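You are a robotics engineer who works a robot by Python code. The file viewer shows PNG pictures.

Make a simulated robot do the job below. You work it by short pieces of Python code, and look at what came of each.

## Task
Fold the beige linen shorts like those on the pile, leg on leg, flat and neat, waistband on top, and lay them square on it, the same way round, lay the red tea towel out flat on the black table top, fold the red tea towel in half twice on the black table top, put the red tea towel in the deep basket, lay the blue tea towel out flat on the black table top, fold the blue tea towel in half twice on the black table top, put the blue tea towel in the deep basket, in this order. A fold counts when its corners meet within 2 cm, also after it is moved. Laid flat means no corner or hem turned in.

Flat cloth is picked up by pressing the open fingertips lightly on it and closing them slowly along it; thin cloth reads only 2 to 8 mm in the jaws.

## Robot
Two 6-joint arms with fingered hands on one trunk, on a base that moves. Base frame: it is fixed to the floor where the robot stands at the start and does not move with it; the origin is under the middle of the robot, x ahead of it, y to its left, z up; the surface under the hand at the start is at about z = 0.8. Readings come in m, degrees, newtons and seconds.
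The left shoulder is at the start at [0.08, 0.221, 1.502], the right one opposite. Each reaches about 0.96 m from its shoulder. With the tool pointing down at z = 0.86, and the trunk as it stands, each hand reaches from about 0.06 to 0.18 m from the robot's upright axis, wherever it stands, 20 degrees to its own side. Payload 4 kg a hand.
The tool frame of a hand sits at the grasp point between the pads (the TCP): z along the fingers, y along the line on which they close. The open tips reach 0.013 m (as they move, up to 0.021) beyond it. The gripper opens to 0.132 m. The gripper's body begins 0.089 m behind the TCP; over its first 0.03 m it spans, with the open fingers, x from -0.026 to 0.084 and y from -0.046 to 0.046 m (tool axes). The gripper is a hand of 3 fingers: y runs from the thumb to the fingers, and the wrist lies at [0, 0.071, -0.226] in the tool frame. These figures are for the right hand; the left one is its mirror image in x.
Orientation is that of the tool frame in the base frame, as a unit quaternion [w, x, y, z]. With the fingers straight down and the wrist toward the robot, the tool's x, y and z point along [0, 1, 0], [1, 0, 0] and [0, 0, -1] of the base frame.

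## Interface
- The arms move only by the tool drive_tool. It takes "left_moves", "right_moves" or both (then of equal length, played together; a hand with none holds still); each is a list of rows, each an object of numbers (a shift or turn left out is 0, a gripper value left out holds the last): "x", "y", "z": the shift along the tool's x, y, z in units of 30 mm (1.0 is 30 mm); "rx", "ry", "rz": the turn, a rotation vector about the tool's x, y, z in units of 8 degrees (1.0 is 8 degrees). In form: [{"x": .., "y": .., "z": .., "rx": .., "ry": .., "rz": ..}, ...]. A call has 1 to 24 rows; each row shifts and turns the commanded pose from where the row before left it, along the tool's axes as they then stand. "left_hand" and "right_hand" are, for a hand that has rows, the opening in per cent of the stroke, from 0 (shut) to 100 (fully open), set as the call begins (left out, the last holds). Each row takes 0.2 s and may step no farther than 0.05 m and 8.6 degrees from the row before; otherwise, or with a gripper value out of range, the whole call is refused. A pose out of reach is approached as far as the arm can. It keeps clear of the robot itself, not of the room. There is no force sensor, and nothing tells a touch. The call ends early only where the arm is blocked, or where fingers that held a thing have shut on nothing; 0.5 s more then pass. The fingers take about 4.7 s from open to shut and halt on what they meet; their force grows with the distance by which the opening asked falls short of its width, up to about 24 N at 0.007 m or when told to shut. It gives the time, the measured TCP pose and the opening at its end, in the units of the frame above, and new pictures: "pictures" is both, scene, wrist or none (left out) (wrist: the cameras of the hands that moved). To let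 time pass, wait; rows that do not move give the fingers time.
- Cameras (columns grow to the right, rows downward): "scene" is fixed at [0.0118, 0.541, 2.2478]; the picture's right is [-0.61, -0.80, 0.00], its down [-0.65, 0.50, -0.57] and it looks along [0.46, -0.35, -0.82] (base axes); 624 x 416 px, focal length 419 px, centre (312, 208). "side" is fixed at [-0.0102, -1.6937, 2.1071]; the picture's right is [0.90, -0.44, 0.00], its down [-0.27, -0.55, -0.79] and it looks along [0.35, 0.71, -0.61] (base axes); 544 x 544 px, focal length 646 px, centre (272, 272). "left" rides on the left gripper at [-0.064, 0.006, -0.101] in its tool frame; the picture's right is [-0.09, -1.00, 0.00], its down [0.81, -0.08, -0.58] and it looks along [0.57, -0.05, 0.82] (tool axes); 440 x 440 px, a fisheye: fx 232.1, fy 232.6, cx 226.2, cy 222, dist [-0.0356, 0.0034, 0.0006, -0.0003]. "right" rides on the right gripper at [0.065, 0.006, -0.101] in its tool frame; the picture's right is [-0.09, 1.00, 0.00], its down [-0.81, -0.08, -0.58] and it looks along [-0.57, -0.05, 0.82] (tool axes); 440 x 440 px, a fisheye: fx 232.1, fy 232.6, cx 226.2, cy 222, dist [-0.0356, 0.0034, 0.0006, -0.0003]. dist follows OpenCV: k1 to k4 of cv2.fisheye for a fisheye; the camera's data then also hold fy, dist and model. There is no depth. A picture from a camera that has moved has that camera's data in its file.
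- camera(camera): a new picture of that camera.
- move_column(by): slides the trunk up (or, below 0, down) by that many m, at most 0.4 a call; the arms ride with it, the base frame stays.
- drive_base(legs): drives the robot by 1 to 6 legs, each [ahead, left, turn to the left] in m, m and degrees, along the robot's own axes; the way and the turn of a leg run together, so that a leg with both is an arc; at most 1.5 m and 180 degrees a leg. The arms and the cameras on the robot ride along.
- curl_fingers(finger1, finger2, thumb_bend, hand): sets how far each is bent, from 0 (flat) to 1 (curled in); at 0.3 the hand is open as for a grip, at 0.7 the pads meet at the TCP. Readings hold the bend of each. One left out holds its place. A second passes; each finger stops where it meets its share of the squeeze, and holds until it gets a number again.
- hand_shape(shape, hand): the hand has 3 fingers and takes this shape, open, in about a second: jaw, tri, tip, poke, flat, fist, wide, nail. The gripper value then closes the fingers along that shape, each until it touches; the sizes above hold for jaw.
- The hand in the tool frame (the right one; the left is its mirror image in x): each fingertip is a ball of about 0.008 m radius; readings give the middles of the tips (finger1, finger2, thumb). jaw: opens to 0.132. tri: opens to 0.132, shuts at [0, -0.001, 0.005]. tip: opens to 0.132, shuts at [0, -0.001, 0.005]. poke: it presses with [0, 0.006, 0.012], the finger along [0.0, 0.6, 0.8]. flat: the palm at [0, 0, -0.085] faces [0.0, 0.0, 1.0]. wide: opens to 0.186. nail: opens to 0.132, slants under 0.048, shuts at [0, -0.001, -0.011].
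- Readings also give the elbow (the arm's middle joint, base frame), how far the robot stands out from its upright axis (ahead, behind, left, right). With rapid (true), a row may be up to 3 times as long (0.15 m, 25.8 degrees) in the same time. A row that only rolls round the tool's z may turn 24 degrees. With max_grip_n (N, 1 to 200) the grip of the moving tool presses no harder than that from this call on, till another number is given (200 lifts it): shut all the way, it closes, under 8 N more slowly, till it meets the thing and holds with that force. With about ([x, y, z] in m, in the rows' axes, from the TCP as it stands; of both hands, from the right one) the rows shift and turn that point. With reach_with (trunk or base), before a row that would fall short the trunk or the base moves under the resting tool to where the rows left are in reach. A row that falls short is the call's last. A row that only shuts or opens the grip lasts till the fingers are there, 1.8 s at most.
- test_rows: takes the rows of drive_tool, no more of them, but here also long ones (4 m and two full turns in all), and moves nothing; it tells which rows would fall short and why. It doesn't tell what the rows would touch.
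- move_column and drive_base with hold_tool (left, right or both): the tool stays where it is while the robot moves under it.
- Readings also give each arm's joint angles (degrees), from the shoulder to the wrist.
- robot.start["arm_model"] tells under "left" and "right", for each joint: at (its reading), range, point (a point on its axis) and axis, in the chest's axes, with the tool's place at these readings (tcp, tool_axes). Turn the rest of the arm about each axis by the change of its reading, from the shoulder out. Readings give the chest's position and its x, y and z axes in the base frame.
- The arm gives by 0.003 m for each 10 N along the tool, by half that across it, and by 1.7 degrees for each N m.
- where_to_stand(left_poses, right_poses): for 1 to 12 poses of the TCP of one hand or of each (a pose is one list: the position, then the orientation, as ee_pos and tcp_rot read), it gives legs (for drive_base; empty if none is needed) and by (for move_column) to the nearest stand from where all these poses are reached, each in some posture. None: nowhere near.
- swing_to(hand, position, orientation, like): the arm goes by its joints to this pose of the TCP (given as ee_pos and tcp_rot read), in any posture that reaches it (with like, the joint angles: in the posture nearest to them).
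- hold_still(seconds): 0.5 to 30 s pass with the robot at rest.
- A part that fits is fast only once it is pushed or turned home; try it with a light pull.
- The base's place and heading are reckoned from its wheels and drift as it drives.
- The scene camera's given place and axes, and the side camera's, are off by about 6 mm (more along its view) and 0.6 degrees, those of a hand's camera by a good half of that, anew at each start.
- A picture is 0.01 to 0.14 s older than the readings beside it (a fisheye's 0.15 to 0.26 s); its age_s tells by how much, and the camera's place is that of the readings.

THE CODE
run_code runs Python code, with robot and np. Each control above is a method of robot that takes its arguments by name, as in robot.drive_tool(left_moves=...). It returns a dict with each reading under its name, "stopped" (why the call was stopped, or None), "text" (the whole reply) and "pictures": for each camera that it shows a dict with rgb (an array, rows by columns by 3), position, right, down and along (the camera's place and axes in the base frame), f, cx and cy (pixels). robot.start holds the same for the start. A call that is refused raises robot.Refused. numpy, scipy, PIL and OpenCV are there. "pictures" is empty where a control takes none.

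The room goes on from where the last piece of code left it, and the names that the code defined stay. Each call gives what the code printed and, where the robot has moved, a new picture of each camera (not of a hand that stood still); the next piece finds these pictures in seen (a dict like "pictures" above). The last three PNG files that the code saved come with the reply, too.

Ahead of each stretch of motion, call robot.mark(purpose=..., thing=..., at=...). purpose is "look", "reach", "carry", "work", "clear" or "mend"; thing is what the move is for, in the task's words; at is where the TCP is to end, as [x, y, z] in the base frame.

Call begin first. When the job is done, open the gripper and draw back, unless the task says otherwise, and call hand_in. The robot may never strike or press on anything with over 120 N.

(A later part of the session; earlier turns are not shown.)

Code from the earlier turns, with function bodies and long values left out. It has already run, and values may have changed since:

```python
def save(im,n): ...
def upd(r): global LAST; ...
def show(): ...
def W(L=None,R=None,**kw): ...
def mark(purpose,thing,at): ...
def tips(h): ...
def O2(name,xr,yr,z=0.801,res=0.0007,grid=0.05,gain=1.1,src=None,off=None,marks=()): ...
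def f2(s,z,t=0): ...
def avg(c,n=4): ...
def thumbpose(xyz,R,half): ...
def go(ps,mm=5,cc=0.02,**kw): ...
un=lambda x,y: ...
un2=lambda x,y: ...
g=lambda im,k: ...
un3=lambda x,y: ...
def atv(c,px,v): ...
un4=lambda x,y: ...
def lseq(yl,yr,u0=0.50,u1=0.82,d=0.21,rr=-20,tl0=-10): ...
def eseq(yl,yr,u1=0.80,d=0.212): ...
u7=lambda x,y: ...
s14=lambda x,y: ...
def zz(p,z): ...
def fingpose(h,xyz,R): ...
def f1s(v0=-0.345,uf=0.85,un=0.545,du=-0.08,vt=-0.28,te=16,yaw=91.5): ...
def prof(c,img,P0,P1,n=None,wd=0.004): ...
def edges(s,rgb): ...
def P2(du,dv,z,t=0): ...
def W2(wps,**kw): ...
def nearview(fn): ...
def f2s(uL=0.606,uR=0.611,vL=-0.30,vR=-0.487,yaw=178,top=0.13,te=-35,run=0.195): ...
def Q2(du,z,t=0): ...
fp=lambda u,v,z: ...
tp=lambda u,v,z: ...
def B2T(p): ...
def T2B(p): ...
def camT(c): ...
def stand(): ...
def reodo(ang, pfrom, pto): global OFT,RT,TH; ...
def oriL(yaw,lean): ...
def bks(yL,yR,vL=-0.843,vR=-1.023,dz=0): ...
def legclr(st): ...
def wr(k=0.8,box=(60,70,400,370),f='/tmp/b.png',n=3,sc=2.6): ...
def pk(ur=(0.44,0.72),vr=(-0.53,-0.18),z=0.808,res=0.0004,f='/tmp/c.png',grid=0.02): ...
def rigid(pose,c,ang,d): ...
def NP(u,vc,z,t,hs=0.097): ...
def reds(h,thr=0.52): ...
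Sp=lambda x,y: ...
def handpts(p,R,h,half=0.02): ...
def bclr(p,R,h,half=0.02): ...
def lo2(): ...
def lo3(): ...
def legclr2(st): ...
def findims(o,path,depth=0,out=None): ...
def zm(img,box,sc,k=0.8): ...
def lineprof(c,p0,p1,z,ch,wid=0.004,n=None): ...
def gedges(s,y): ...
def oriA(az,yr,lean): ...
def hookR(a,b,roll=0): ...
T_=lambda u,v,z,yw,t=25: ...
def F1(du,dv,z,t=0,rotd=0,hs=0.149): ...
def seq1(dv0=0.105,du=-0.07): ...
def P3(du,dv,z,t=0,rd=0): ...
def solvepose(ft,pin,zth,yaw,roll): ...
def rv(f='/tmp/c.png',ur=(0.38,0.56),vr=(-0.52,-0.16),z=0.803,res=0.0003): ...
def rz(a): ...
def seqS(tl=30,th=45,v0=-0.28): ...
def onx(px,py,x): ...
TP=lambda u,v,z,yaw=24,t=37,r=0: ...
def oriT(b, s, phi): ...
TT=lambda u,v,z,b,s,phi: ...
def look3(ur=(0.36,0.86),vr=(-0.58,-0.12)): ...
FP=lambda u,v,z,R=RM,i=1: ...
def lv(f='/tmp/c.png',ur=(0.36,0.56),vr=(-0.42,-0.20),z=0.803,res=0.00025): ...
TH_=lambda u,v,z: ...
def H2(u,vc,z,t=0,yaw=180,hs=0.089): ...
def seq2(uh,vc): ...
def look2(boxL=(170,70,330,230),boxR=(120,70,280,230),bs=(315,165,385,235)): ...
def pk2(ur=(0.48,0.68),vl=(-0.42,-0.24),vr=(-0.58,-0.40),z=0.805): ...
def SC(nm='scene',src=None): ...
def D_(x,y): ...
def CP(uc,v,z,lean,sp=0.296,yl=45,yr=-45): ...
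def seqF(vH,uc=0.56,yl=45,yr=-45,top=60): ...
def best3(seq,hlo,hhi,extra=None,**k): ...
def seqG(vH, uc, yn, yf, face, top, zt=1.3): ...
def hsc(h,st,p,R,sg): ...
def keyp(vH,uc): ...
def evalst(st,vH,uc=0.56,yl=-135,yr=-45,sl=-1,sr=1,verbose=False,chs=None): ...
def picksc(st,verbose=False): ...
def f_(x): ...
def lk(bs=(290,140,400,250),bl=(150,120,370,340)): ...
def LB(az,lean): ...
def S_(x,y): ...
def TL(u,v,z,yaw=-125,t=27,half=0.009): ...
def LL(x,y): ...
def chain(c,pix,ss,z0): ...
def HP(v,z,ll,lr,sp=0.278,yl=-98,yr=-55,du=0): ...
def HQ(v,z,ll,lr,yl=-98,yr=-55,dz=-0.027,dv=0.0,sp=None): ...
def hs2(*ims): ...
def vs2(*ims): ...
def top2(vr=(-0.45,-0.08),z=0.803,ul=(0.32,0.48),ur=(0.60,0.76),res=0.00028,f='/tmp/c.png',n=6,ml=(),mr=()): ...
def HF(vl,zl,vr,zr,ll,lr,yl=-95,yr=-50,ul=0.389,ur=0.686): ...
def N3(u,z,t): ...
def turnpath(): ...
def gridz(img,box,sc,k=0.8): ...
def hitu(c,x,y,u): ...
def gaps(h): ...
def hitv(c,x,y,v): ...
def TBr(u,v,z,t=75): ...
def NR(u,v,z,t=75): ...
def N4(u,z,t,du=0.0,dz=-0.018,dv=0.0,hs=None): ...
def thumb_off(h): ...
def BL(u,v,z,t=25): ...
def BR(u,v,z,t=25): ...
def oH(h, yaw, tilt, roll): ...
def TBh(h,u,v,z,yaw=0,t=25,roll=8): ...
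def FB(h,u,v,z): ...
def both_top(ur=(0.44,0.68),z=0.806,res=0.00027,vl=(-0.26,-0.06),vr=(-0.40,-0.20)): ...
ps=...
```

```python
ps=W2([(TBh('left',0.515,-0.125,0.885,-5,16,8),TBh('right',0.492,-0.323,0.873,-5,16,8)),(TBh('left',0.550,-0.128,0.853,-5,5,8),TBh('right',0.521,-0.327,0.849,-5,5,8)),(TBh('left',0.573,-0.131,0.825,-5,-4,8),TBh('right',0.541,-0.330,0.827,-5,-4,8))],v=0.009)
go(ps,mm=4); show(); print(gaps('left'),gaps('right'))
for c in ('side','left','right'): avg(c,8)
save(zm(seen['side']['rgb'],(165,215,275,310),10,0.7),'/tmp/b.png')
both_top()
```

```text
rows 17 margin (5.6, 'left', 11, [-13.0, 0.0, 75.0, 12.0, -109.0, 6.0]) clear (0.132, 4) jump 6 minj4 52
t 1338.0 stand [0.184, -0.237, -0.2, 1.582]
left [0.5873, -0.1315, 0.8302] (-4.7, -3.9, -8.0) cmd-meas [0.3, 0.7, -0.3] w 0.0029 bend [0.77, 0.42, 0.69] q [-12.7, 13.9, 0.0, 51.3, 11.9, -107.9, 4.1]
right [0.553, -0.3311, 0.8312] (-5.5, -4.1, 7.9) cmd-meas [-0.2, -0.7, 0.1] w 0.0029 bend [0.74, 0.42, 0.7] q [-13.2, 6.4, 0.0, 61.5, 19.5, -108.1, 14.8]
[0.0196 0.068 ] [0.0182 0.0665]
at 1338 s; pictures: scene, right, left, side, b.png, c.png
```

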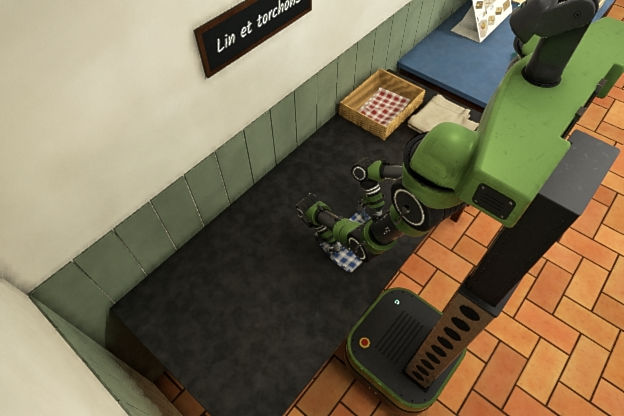

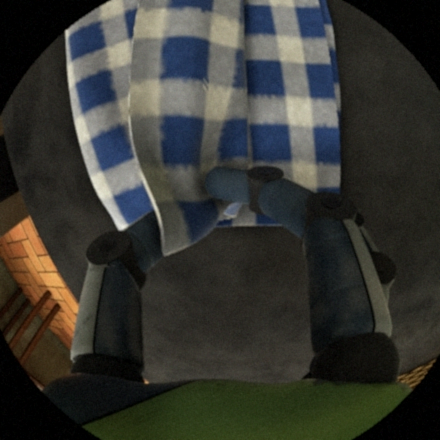

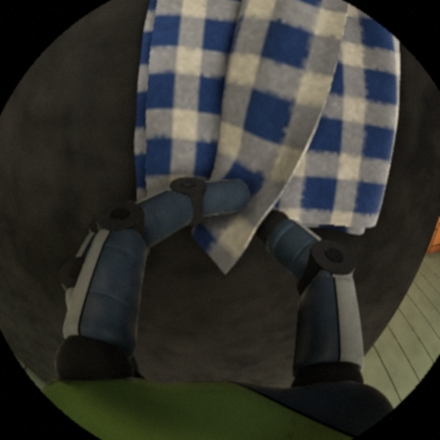

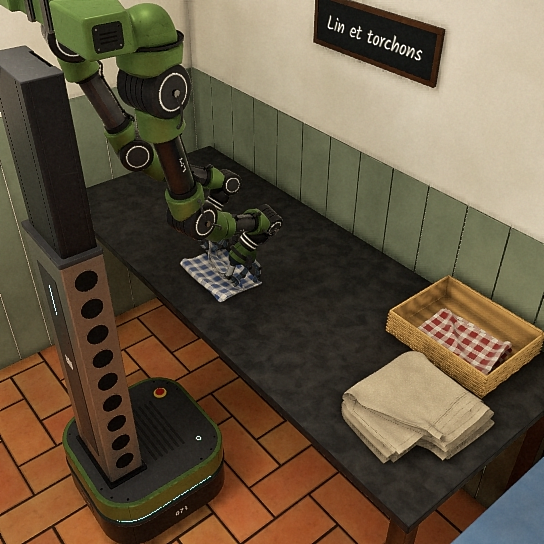

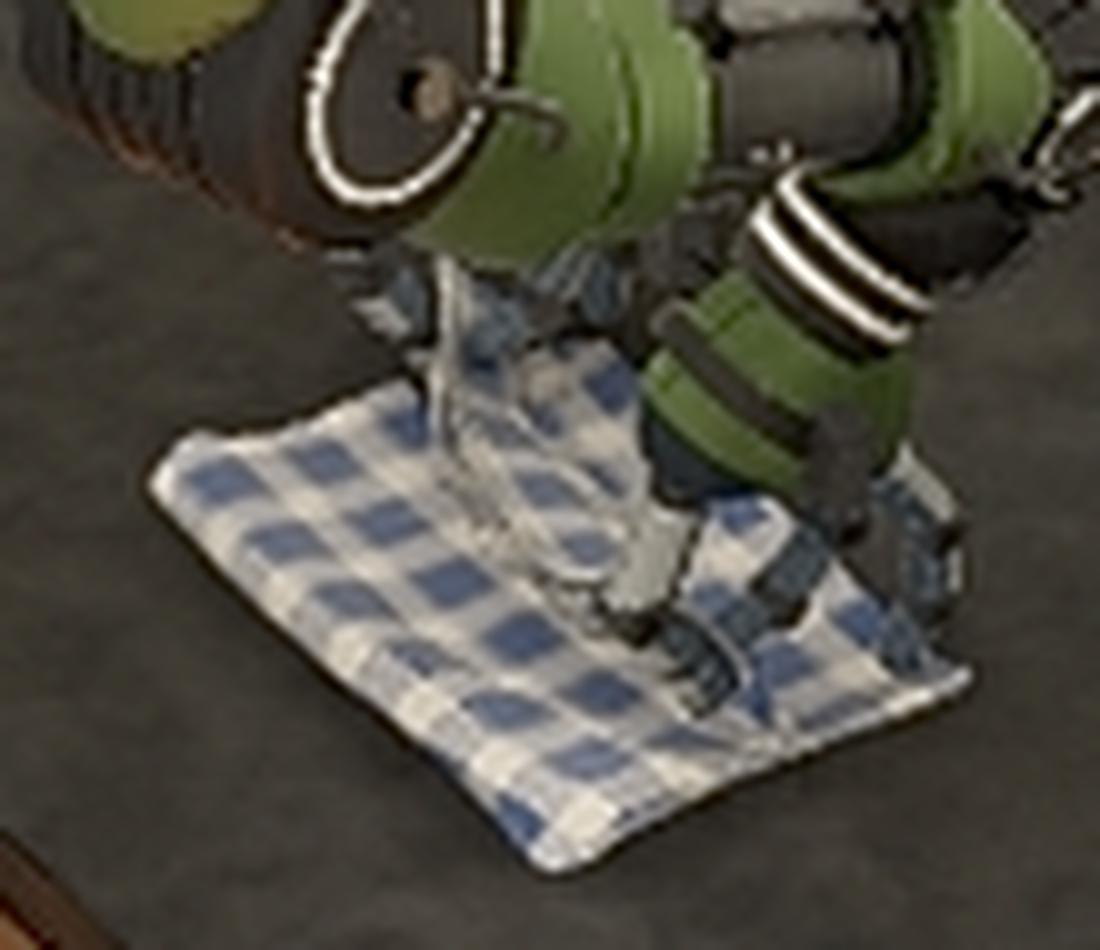

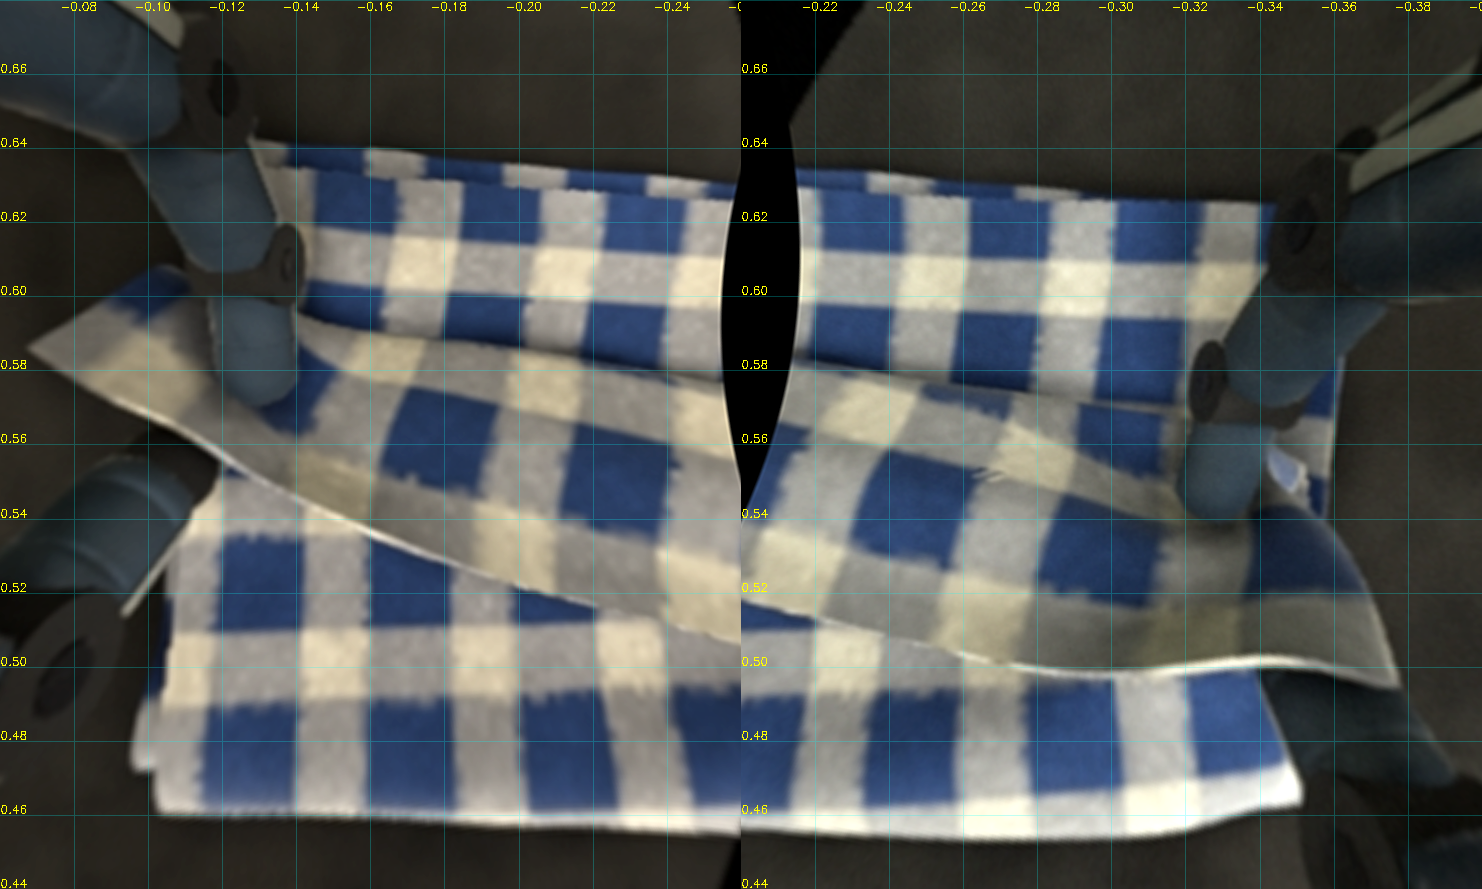

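```python
upd(robot.curl_fingers(finger1=0.42,hand='left')); upd(robot.curl_fingers(finger1=0.42,hand='right')); upd(robot.hold_still(seconds=0.7))
ps=W2([(TBh('left',0.592,-0.134,0.826,-5,0,8),TBh('right',0.563,-0.328,0.829,-5,0,8)),(TBh('left',0.608,-0.138,0.825,-5,3,8),TBh('right',0.588,-0.328,0.828,-5,3,8))],v=0.005)
go(ps,mm=4); show(); print(tips('left')[2],tips('right')[2])
for c in ('side','left','right'): avg(c,8)
save(zm(seen['side']['rgb'],(165,215,275,310),10,0.7),'/tmp/b.png')
both_top()
```

```text
rows 11 margin (7.8, 'right', 0, [-14.0, 6.0, 62.0, 19.0, -107.0, 15.0]) clear (0.123, 10) jump 1 minj4 52
t 1344.2 stand [0.184, -0.237, -0.2, 1.582]
left [0.6217, -0.1381, 0.8312] (-5.6, 2.8, -8.1) cmd-meas [0.3, 0.3, 0.4] w 0.0496 bend [0.42, 0.42, 0.7] q [-13.0, 14.9, 0.0, 51.7, 11.1, -102.9, 3.6]
right [0.6004, -0.3288, 0.8333] (-4.6, 3.1, 8.0) cmd-meas [-1.2, -0.9, 0.4] w 0.0493 bend [0.42, 0.42, 0.7] q [-13.1, 9.1, 0.0, 60.1, 17.2, -102.8, 13.7]
[ 0.61292397 -0.13783783  0.82722023] [ 0.59149326 -0.32737911  0.828678  ]
at 1344 s; pictures: scene, right, left, side, b.png, c.png
```

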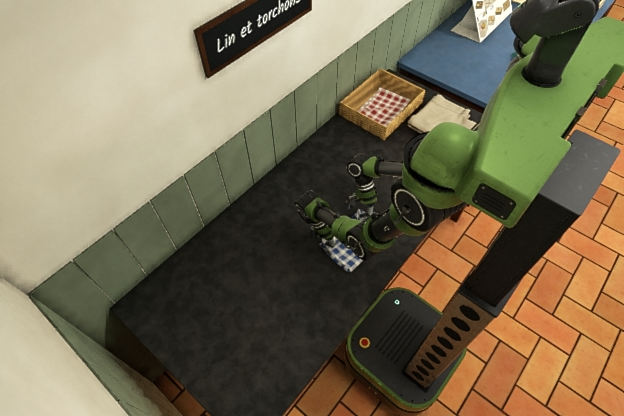

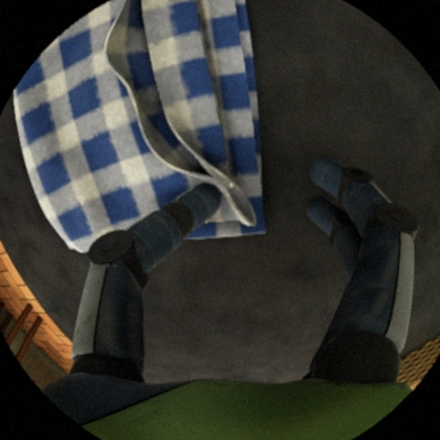

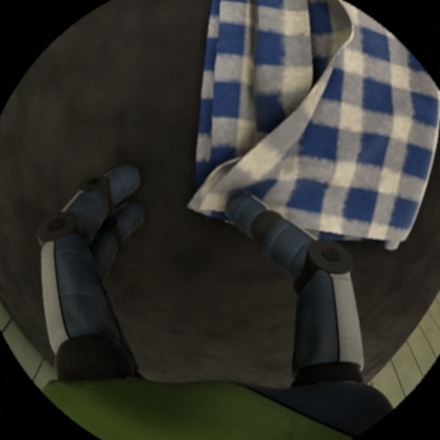

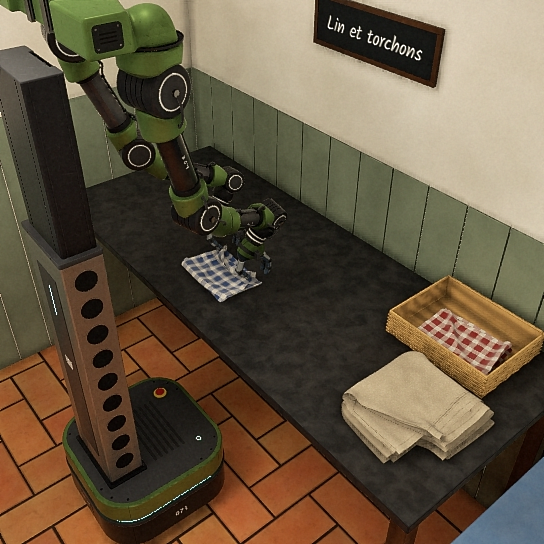

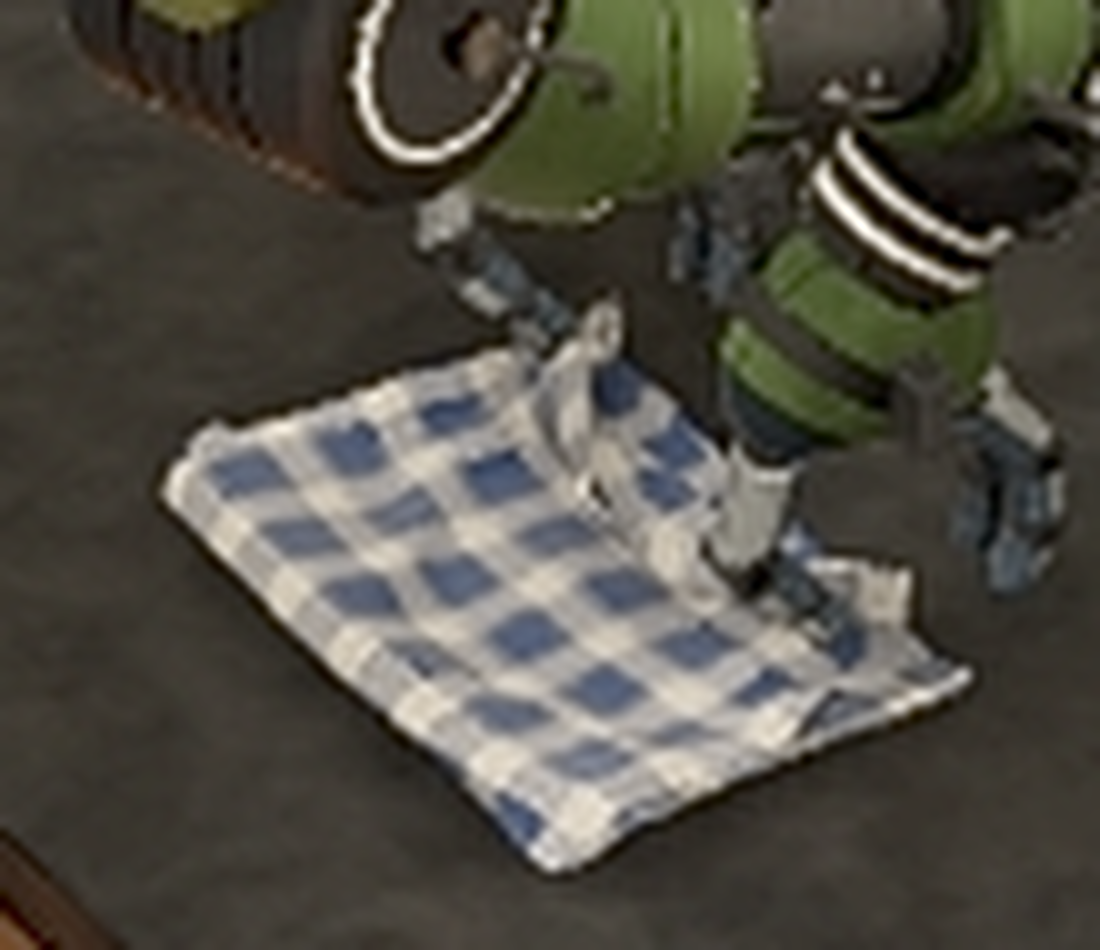

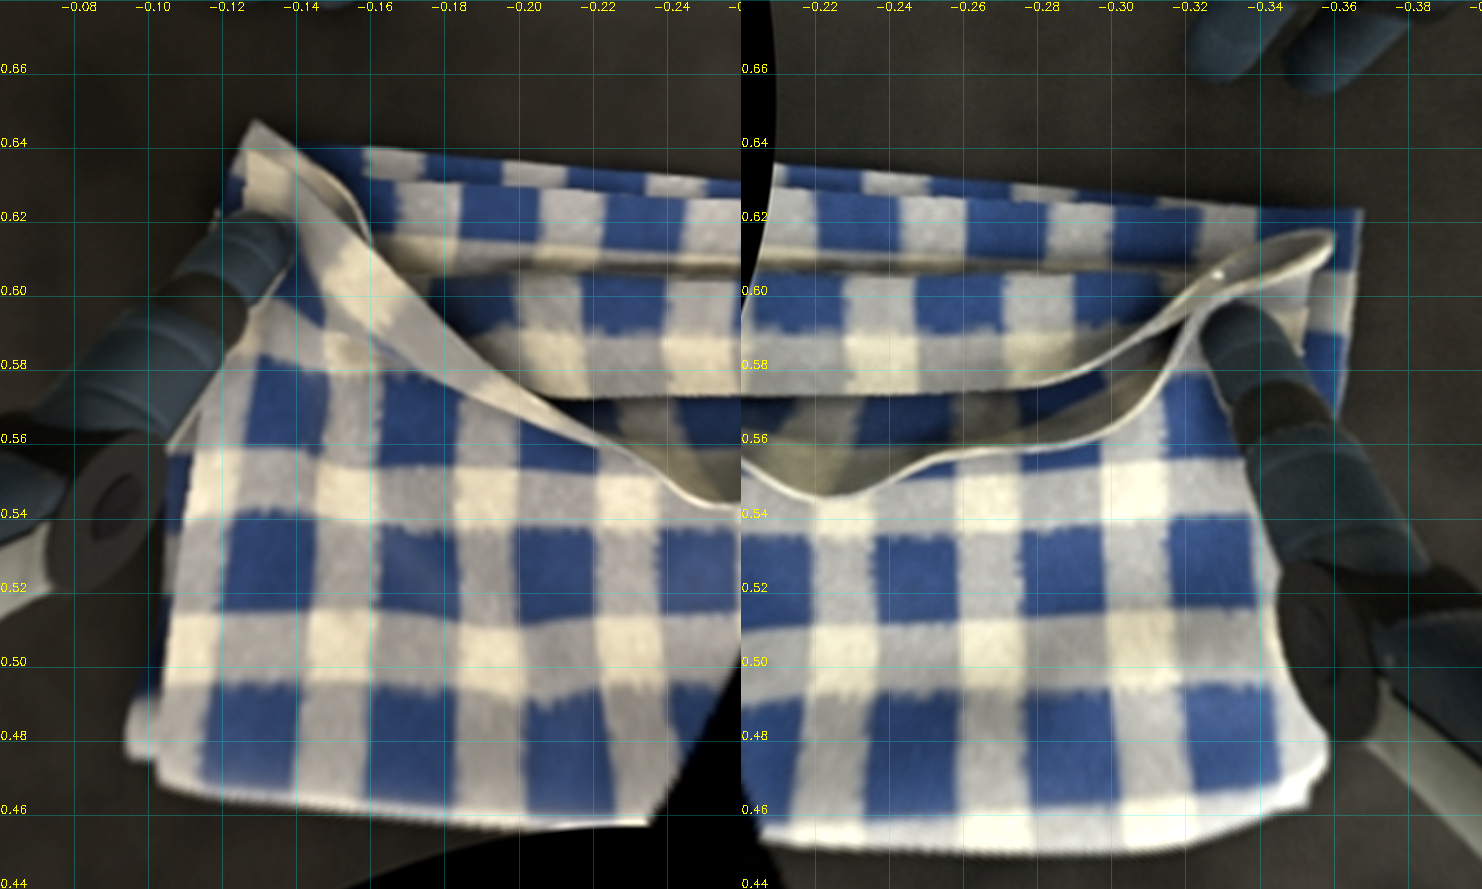

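```python
ps=W2([(TBh('left',0.616,-0.140,0.821,-5,4,8),TBh('right',0.604,-0.328,0.824,-5,4,8)),(TBh('left',0.620,-0.141,0.8155,-5,5,8),TBh('right',0.614,-0.328,0.8165,-5,5,8))],v=0.004)
go(ps,mm=4); upd(robot.hold_still(seconds=0.5)); show(); print(tips('left'),tips('right'))
for c in ('side','left','right'): avg(c,8)
save(zm(seen['side']['rgb'],(165,215,275,310),10,0.7),'/tmp/b.png')
both_top()
```

```text
rows 9 margin (12.9, 'left', 0, [-13.0, 14.0, 53.0, 11.0, -102.0, 4.0]) clear (0.119, 6) jump 1 minj4 49
t 1347.1 stand [0.184, -0.237, -0.2, 1.582]
left [0.6332, -0.1409, 0.823] (-5.8, 4.7, -7.9) cmd-meas [0.5, 0.1, -0.4] w 0.0496 bend [0.42, 0.42, 0.7] q [-13.2, 16.6, 0.0, 47.9, 10.8, -99.0, 3.1]
right [0.6258, -0.3291, 0.8223] (-4.4, 4.9, 8.0) cmd-meas [-0.8, -0.6, 0.3] w 0.0493 bend [0.42, 0.42, 0.7] q [-12.6, 13.5, 0.0, 52.4, 16.2, -98.0, 12.0]
[[ 0.6861292  -0.15921838  0.82427273]
 [ 0.68817052 -0.13444105  0.81934048]
 [ 0.62459975 -0.14062193  0.81873748]] [[ 0.68037094 -0.32132715  0.82370617]
 [ 0.67879225 -0.34500404  0.82009471]
 [ 0.61707933 -0.32766967  0.81740099]]
at 1347 s; pictures: scene, right, left, side, b.png, c.png
```

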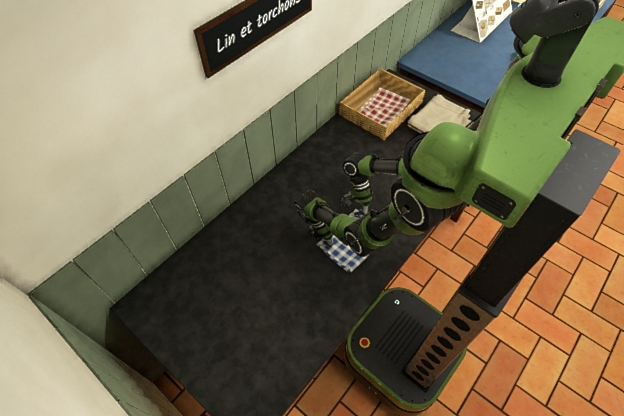

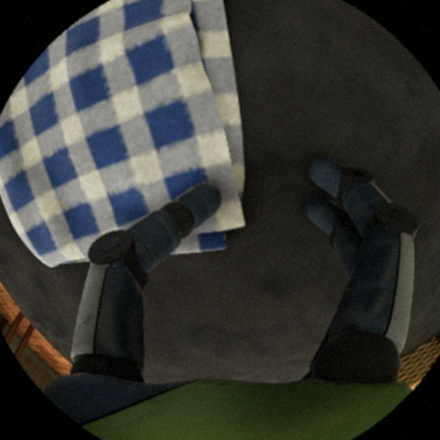

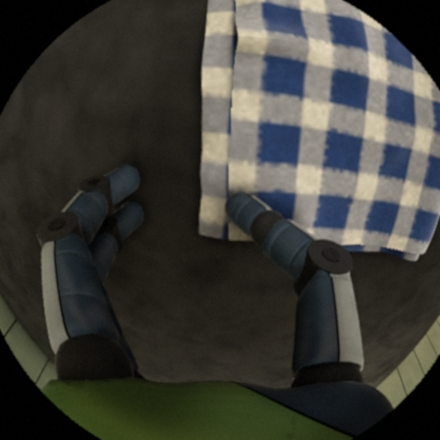

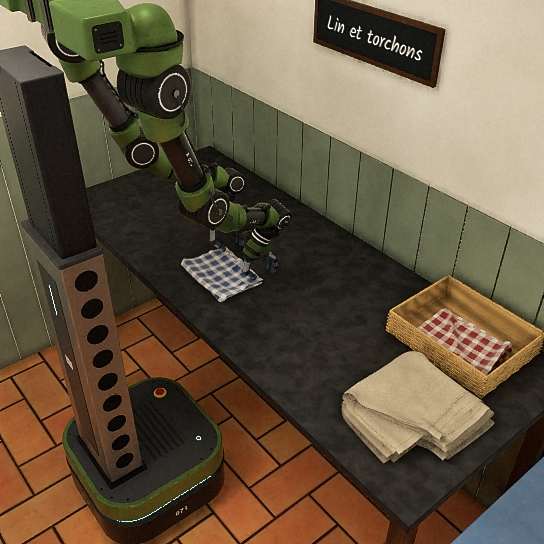

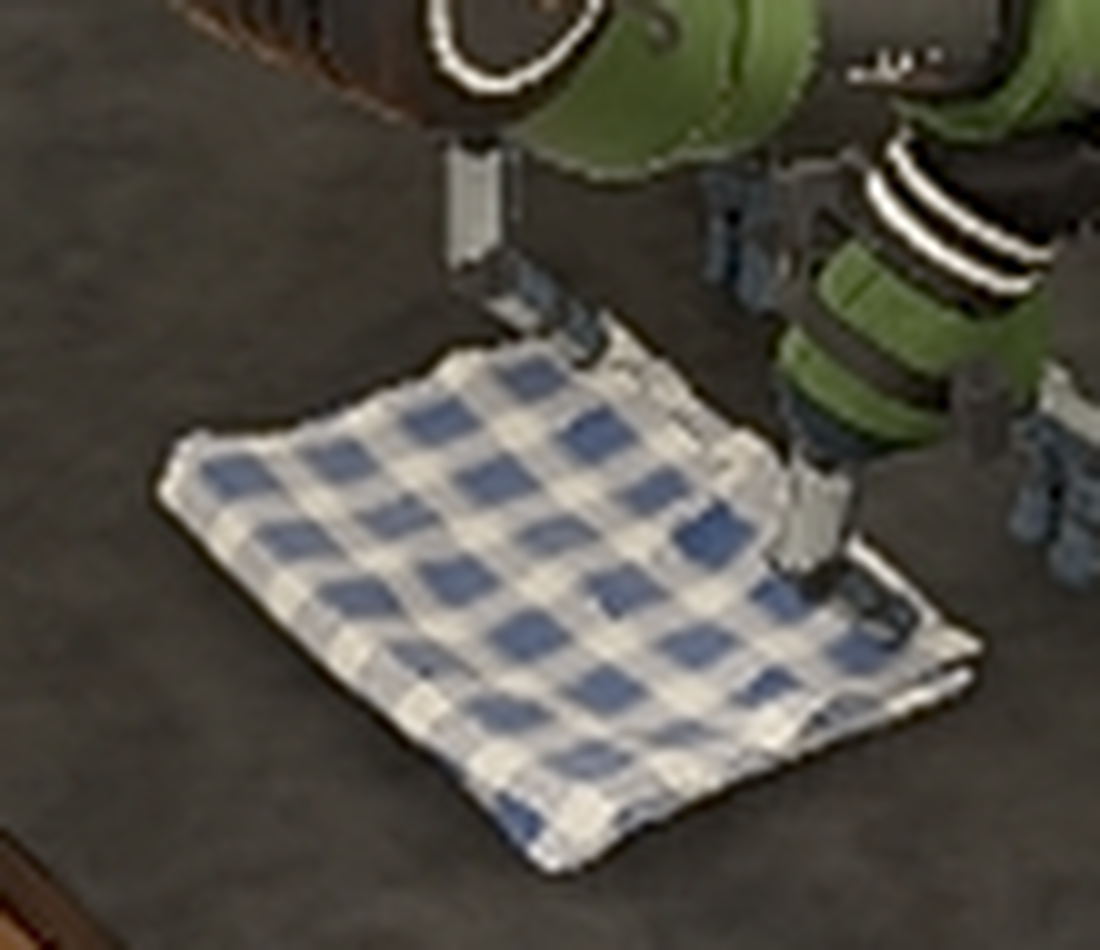

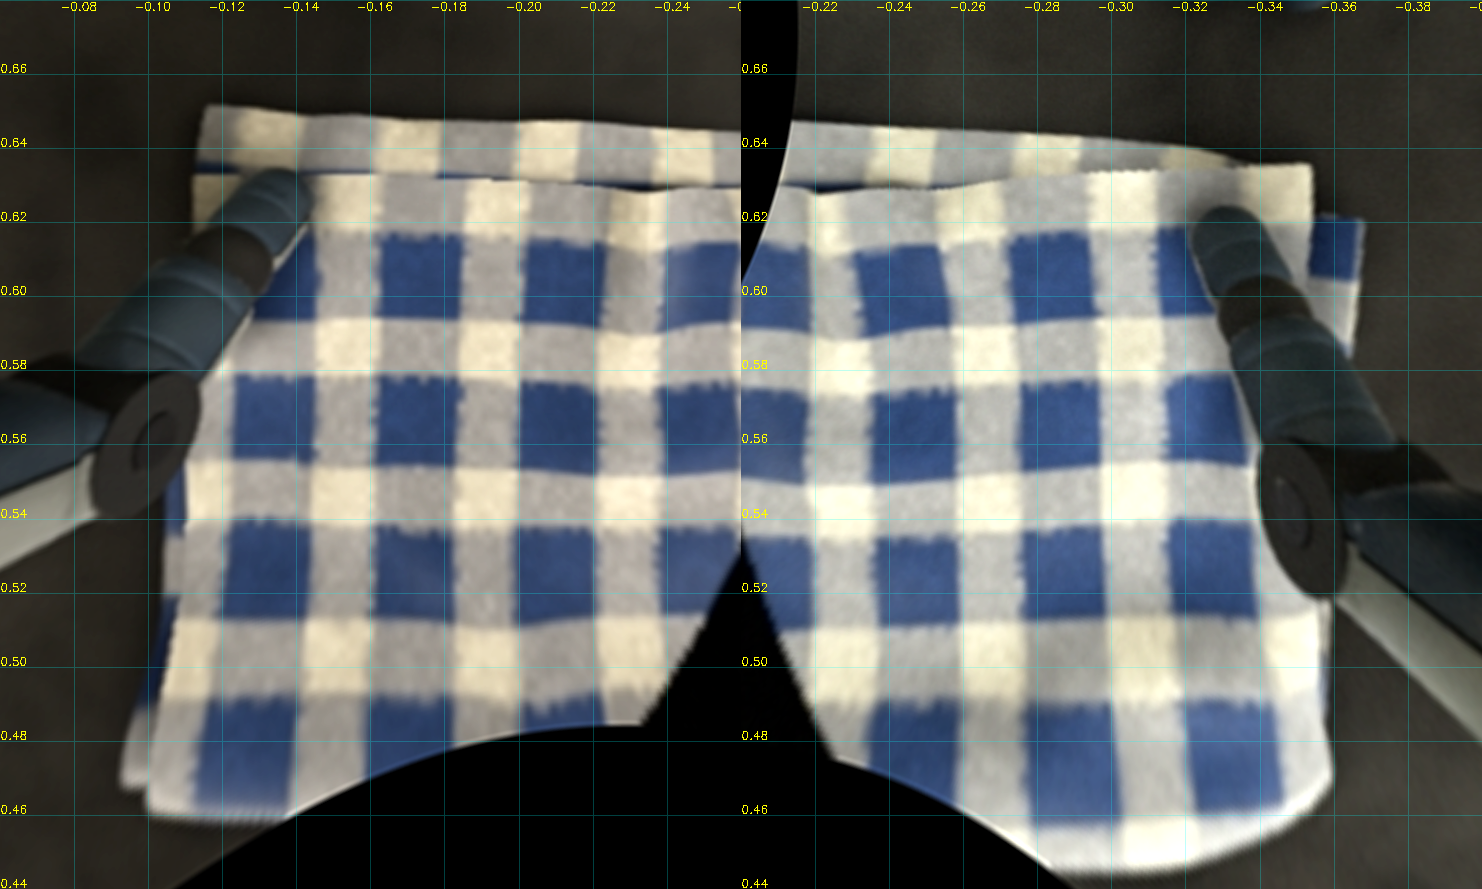

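```python
OFL=thumb_off('left'); OFR=thumb_off('right'); print(OFL,OFR)
mark('work','blue tea towel: even up the top corners',[0.648,-0.146,0.819])
go(W2([(TBh('left',0.6235,-0.140,0.8138,-5,5,8),TBh('right',0.616,-0.328,0.8115,-5,5,8))],v=0.003),mm=4); show()
go(W(L=[TBh('left',0.637,-0.143,0.8135,-5,6,8)],v=0.0025),mm=4); show(); print(tips('left')[2],tips('right')[2])
for c in ('left','right'): avg(c,8)
both_top()
```

```text
[ 1.39167255e-17 -8.90000000e-03  3.60000000e-03] [ 1.0e-04 -9.2e-03  4.2e-03]
rows 4 margin (17.0, 'left', 0, [-13.0, 15.0, 49.0, 11.0, -98.0, 3.0]) clear (0.119, 0) jump 1 minj4 48
t 1348.3 stand [0.184, -0.237, -0.2, 1.582]
left [0.6316, -0.1409, 0.8186] (-5.8, 4.7, -7.9) cmd-meas [0.5, 0.6, -0.5] w 0.0486 bend [0.42, 0.42, 0.7] q [-13.2, 17.1, 0.0, 46.2, 10.8, -97.8, 2.9]
right [0.6252, -0.3284, 0.8181] (-4.4, 4.7, 8.0) cmd-meas [-0.4, -1.1, -1.7] w 0.0483 bend [0.42, 0.42, 0.71] q [-12.7, 14.1, 0.0, 50.6, 16.2, -96.9, 11.8]
rows 8 margin (17.9, 'left', 0, [-13.0, 16.0, 48.0, 11.0, -97.0, 3.0]) clear (0.117, 6) jump 0 minj4 45
t 1350.1 stand [0.184, -0.237, -0.2, 1.582]
left [0.6445, -0.1434, 0.8185] (-6.0, 5.8, -7.9) cmd-meas [1.0, 0.1, -0.5] w 0.049 bend [0.42, 0.42, 0.7] q [-13.2, 19.0, 0.0, 43.6, 10.6, -95.9, 2.7]
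right [0.6254, -0.3284, 0.8181] (-4.4, 4.7, 8.0) cmd-meas [-0.6, -1.1, -1.7] w 0.0483 bend [0.42, 0.42, 0.71] q [-12.7, 14.1, 0.0, 50.5, 16.2, -96.9, 11.7]
[ 0.63590263 -0.14246582  0.81407312] [ 0.61803627 -0.32707623  0.81415043]
at 1350 s; pictures: scene, right, left, side, c.png
```

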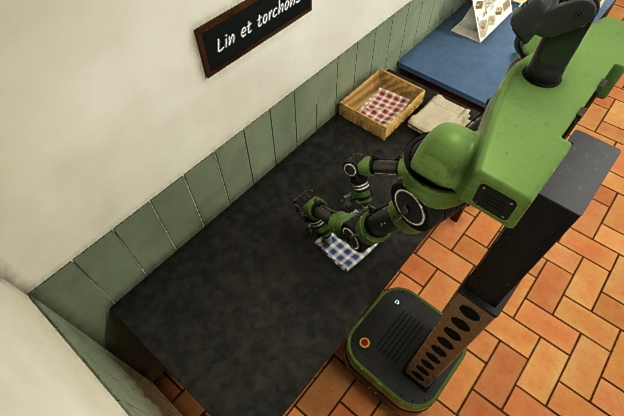

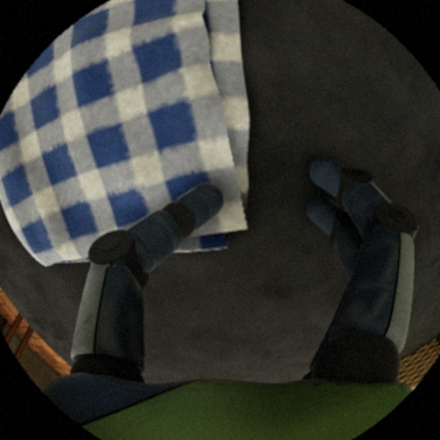

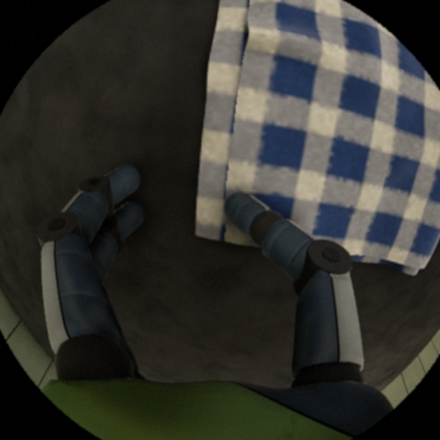

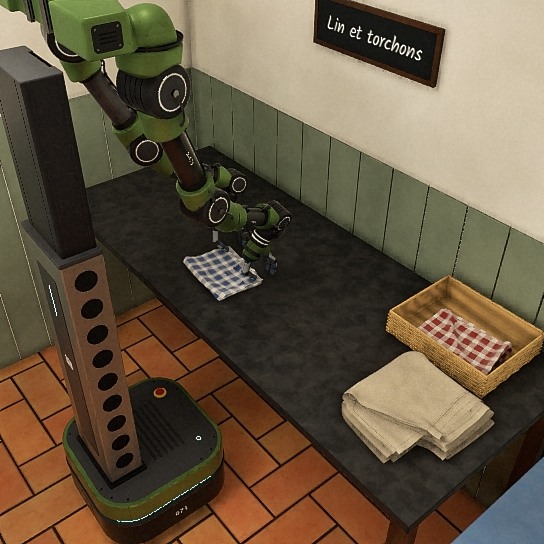

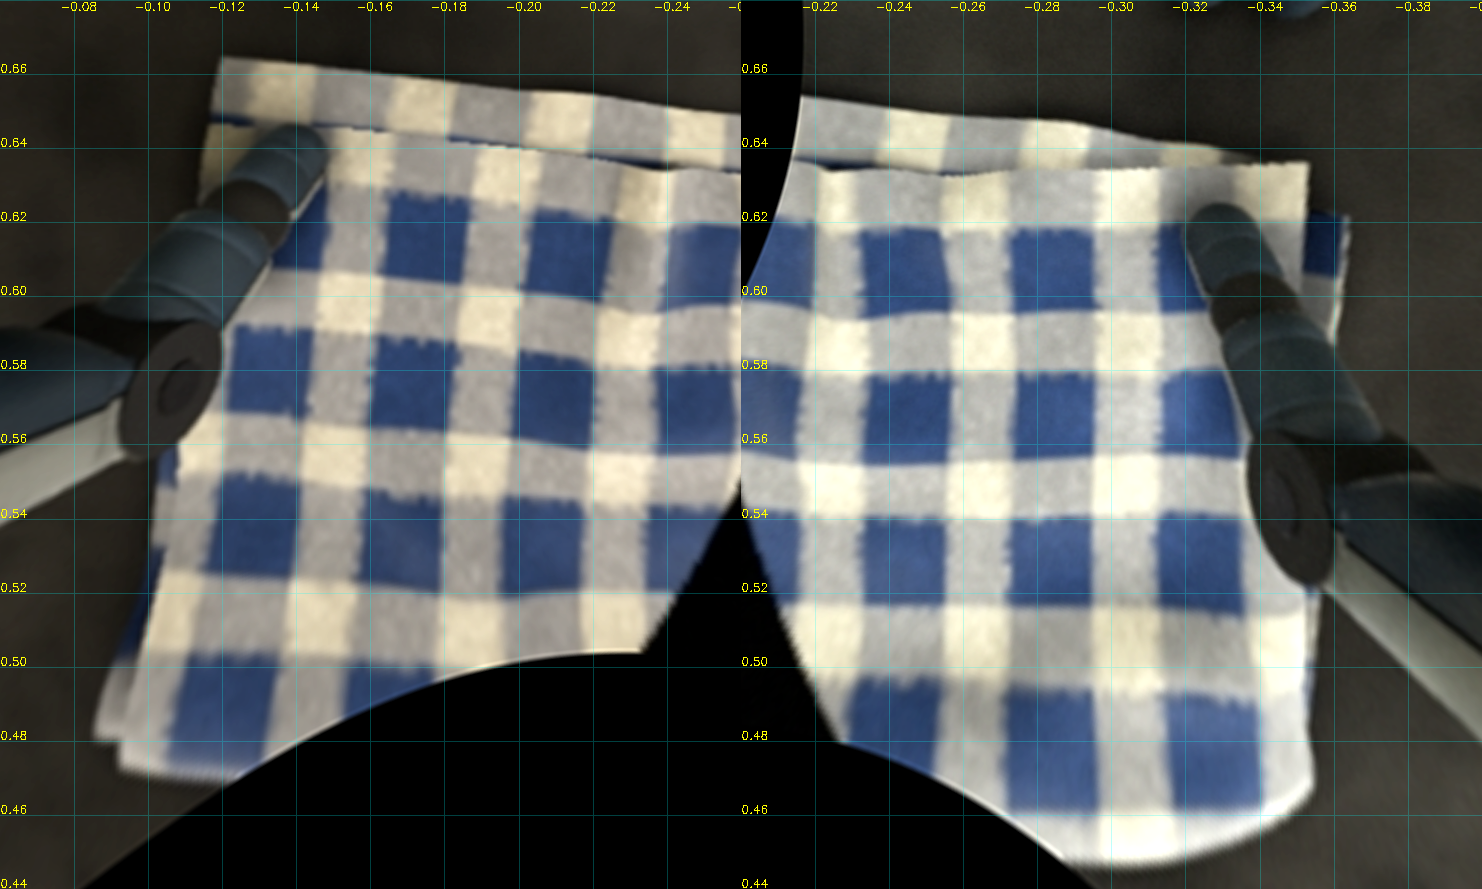

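```python
mark('clear','blue tea towel',[0.62,-0.11,0.90])
ps=W2([(TBh('left',0.636,-0.143,0.83,-5,7,8),TBh('right',0.617,-0.328,0.83,-5,6,8)),(TBh('left',0.615,-0.115,0.885,-5,10,8),TBh('right',0.60,-0.35,0.885,-5,10,8))],v=0.012)
go(ps,mm=4,lh=85,rh=85); upd(robot.hold_still(seconds=1.0)); show()
for c in ('side','left','right'): avg(c,8)
save(zm(seen['side']['rgb'],(165,215,275,310),10,0.7),'/tmp/b.png')
both_top(vl=(-0.26,-0.06),vr=(-0.40,-0.20),z=0.805)
```

```text
rows 9 margin (4.8, 'left', 8, [-10.0, 3.0, 78.0, 9.0, -110.0, 3.0]) clear (0.117, 0) jump 5 minj4 48
t 1354.1 stand [0.184, -0.237, -0.2, 1.582]
left [0.6229, -0.1154, 0.89] (-6.6, 9.8, -7.7) cmd-meas [0.3, 0.1, 0.1] w 0.1123 bend [0.36, 0.36, 0.36] q [-10.4, 4.7, 0.0, 76.7, 9.3, -111.1, 2.7]
right [0.6081, -0.3505, 0.8902] (-3.5, 10.2, 7.7) cmd-meas [0.2, -0.9, 0.5] w 0.1122 bend [0.36, 0.36, 0.36] q [-11.0, 1.2, 0.0, 80.9, 14.7, -109.2, 14.0]
at 1354 s; pictures: scene, right, left, side, b.png, c.png
```

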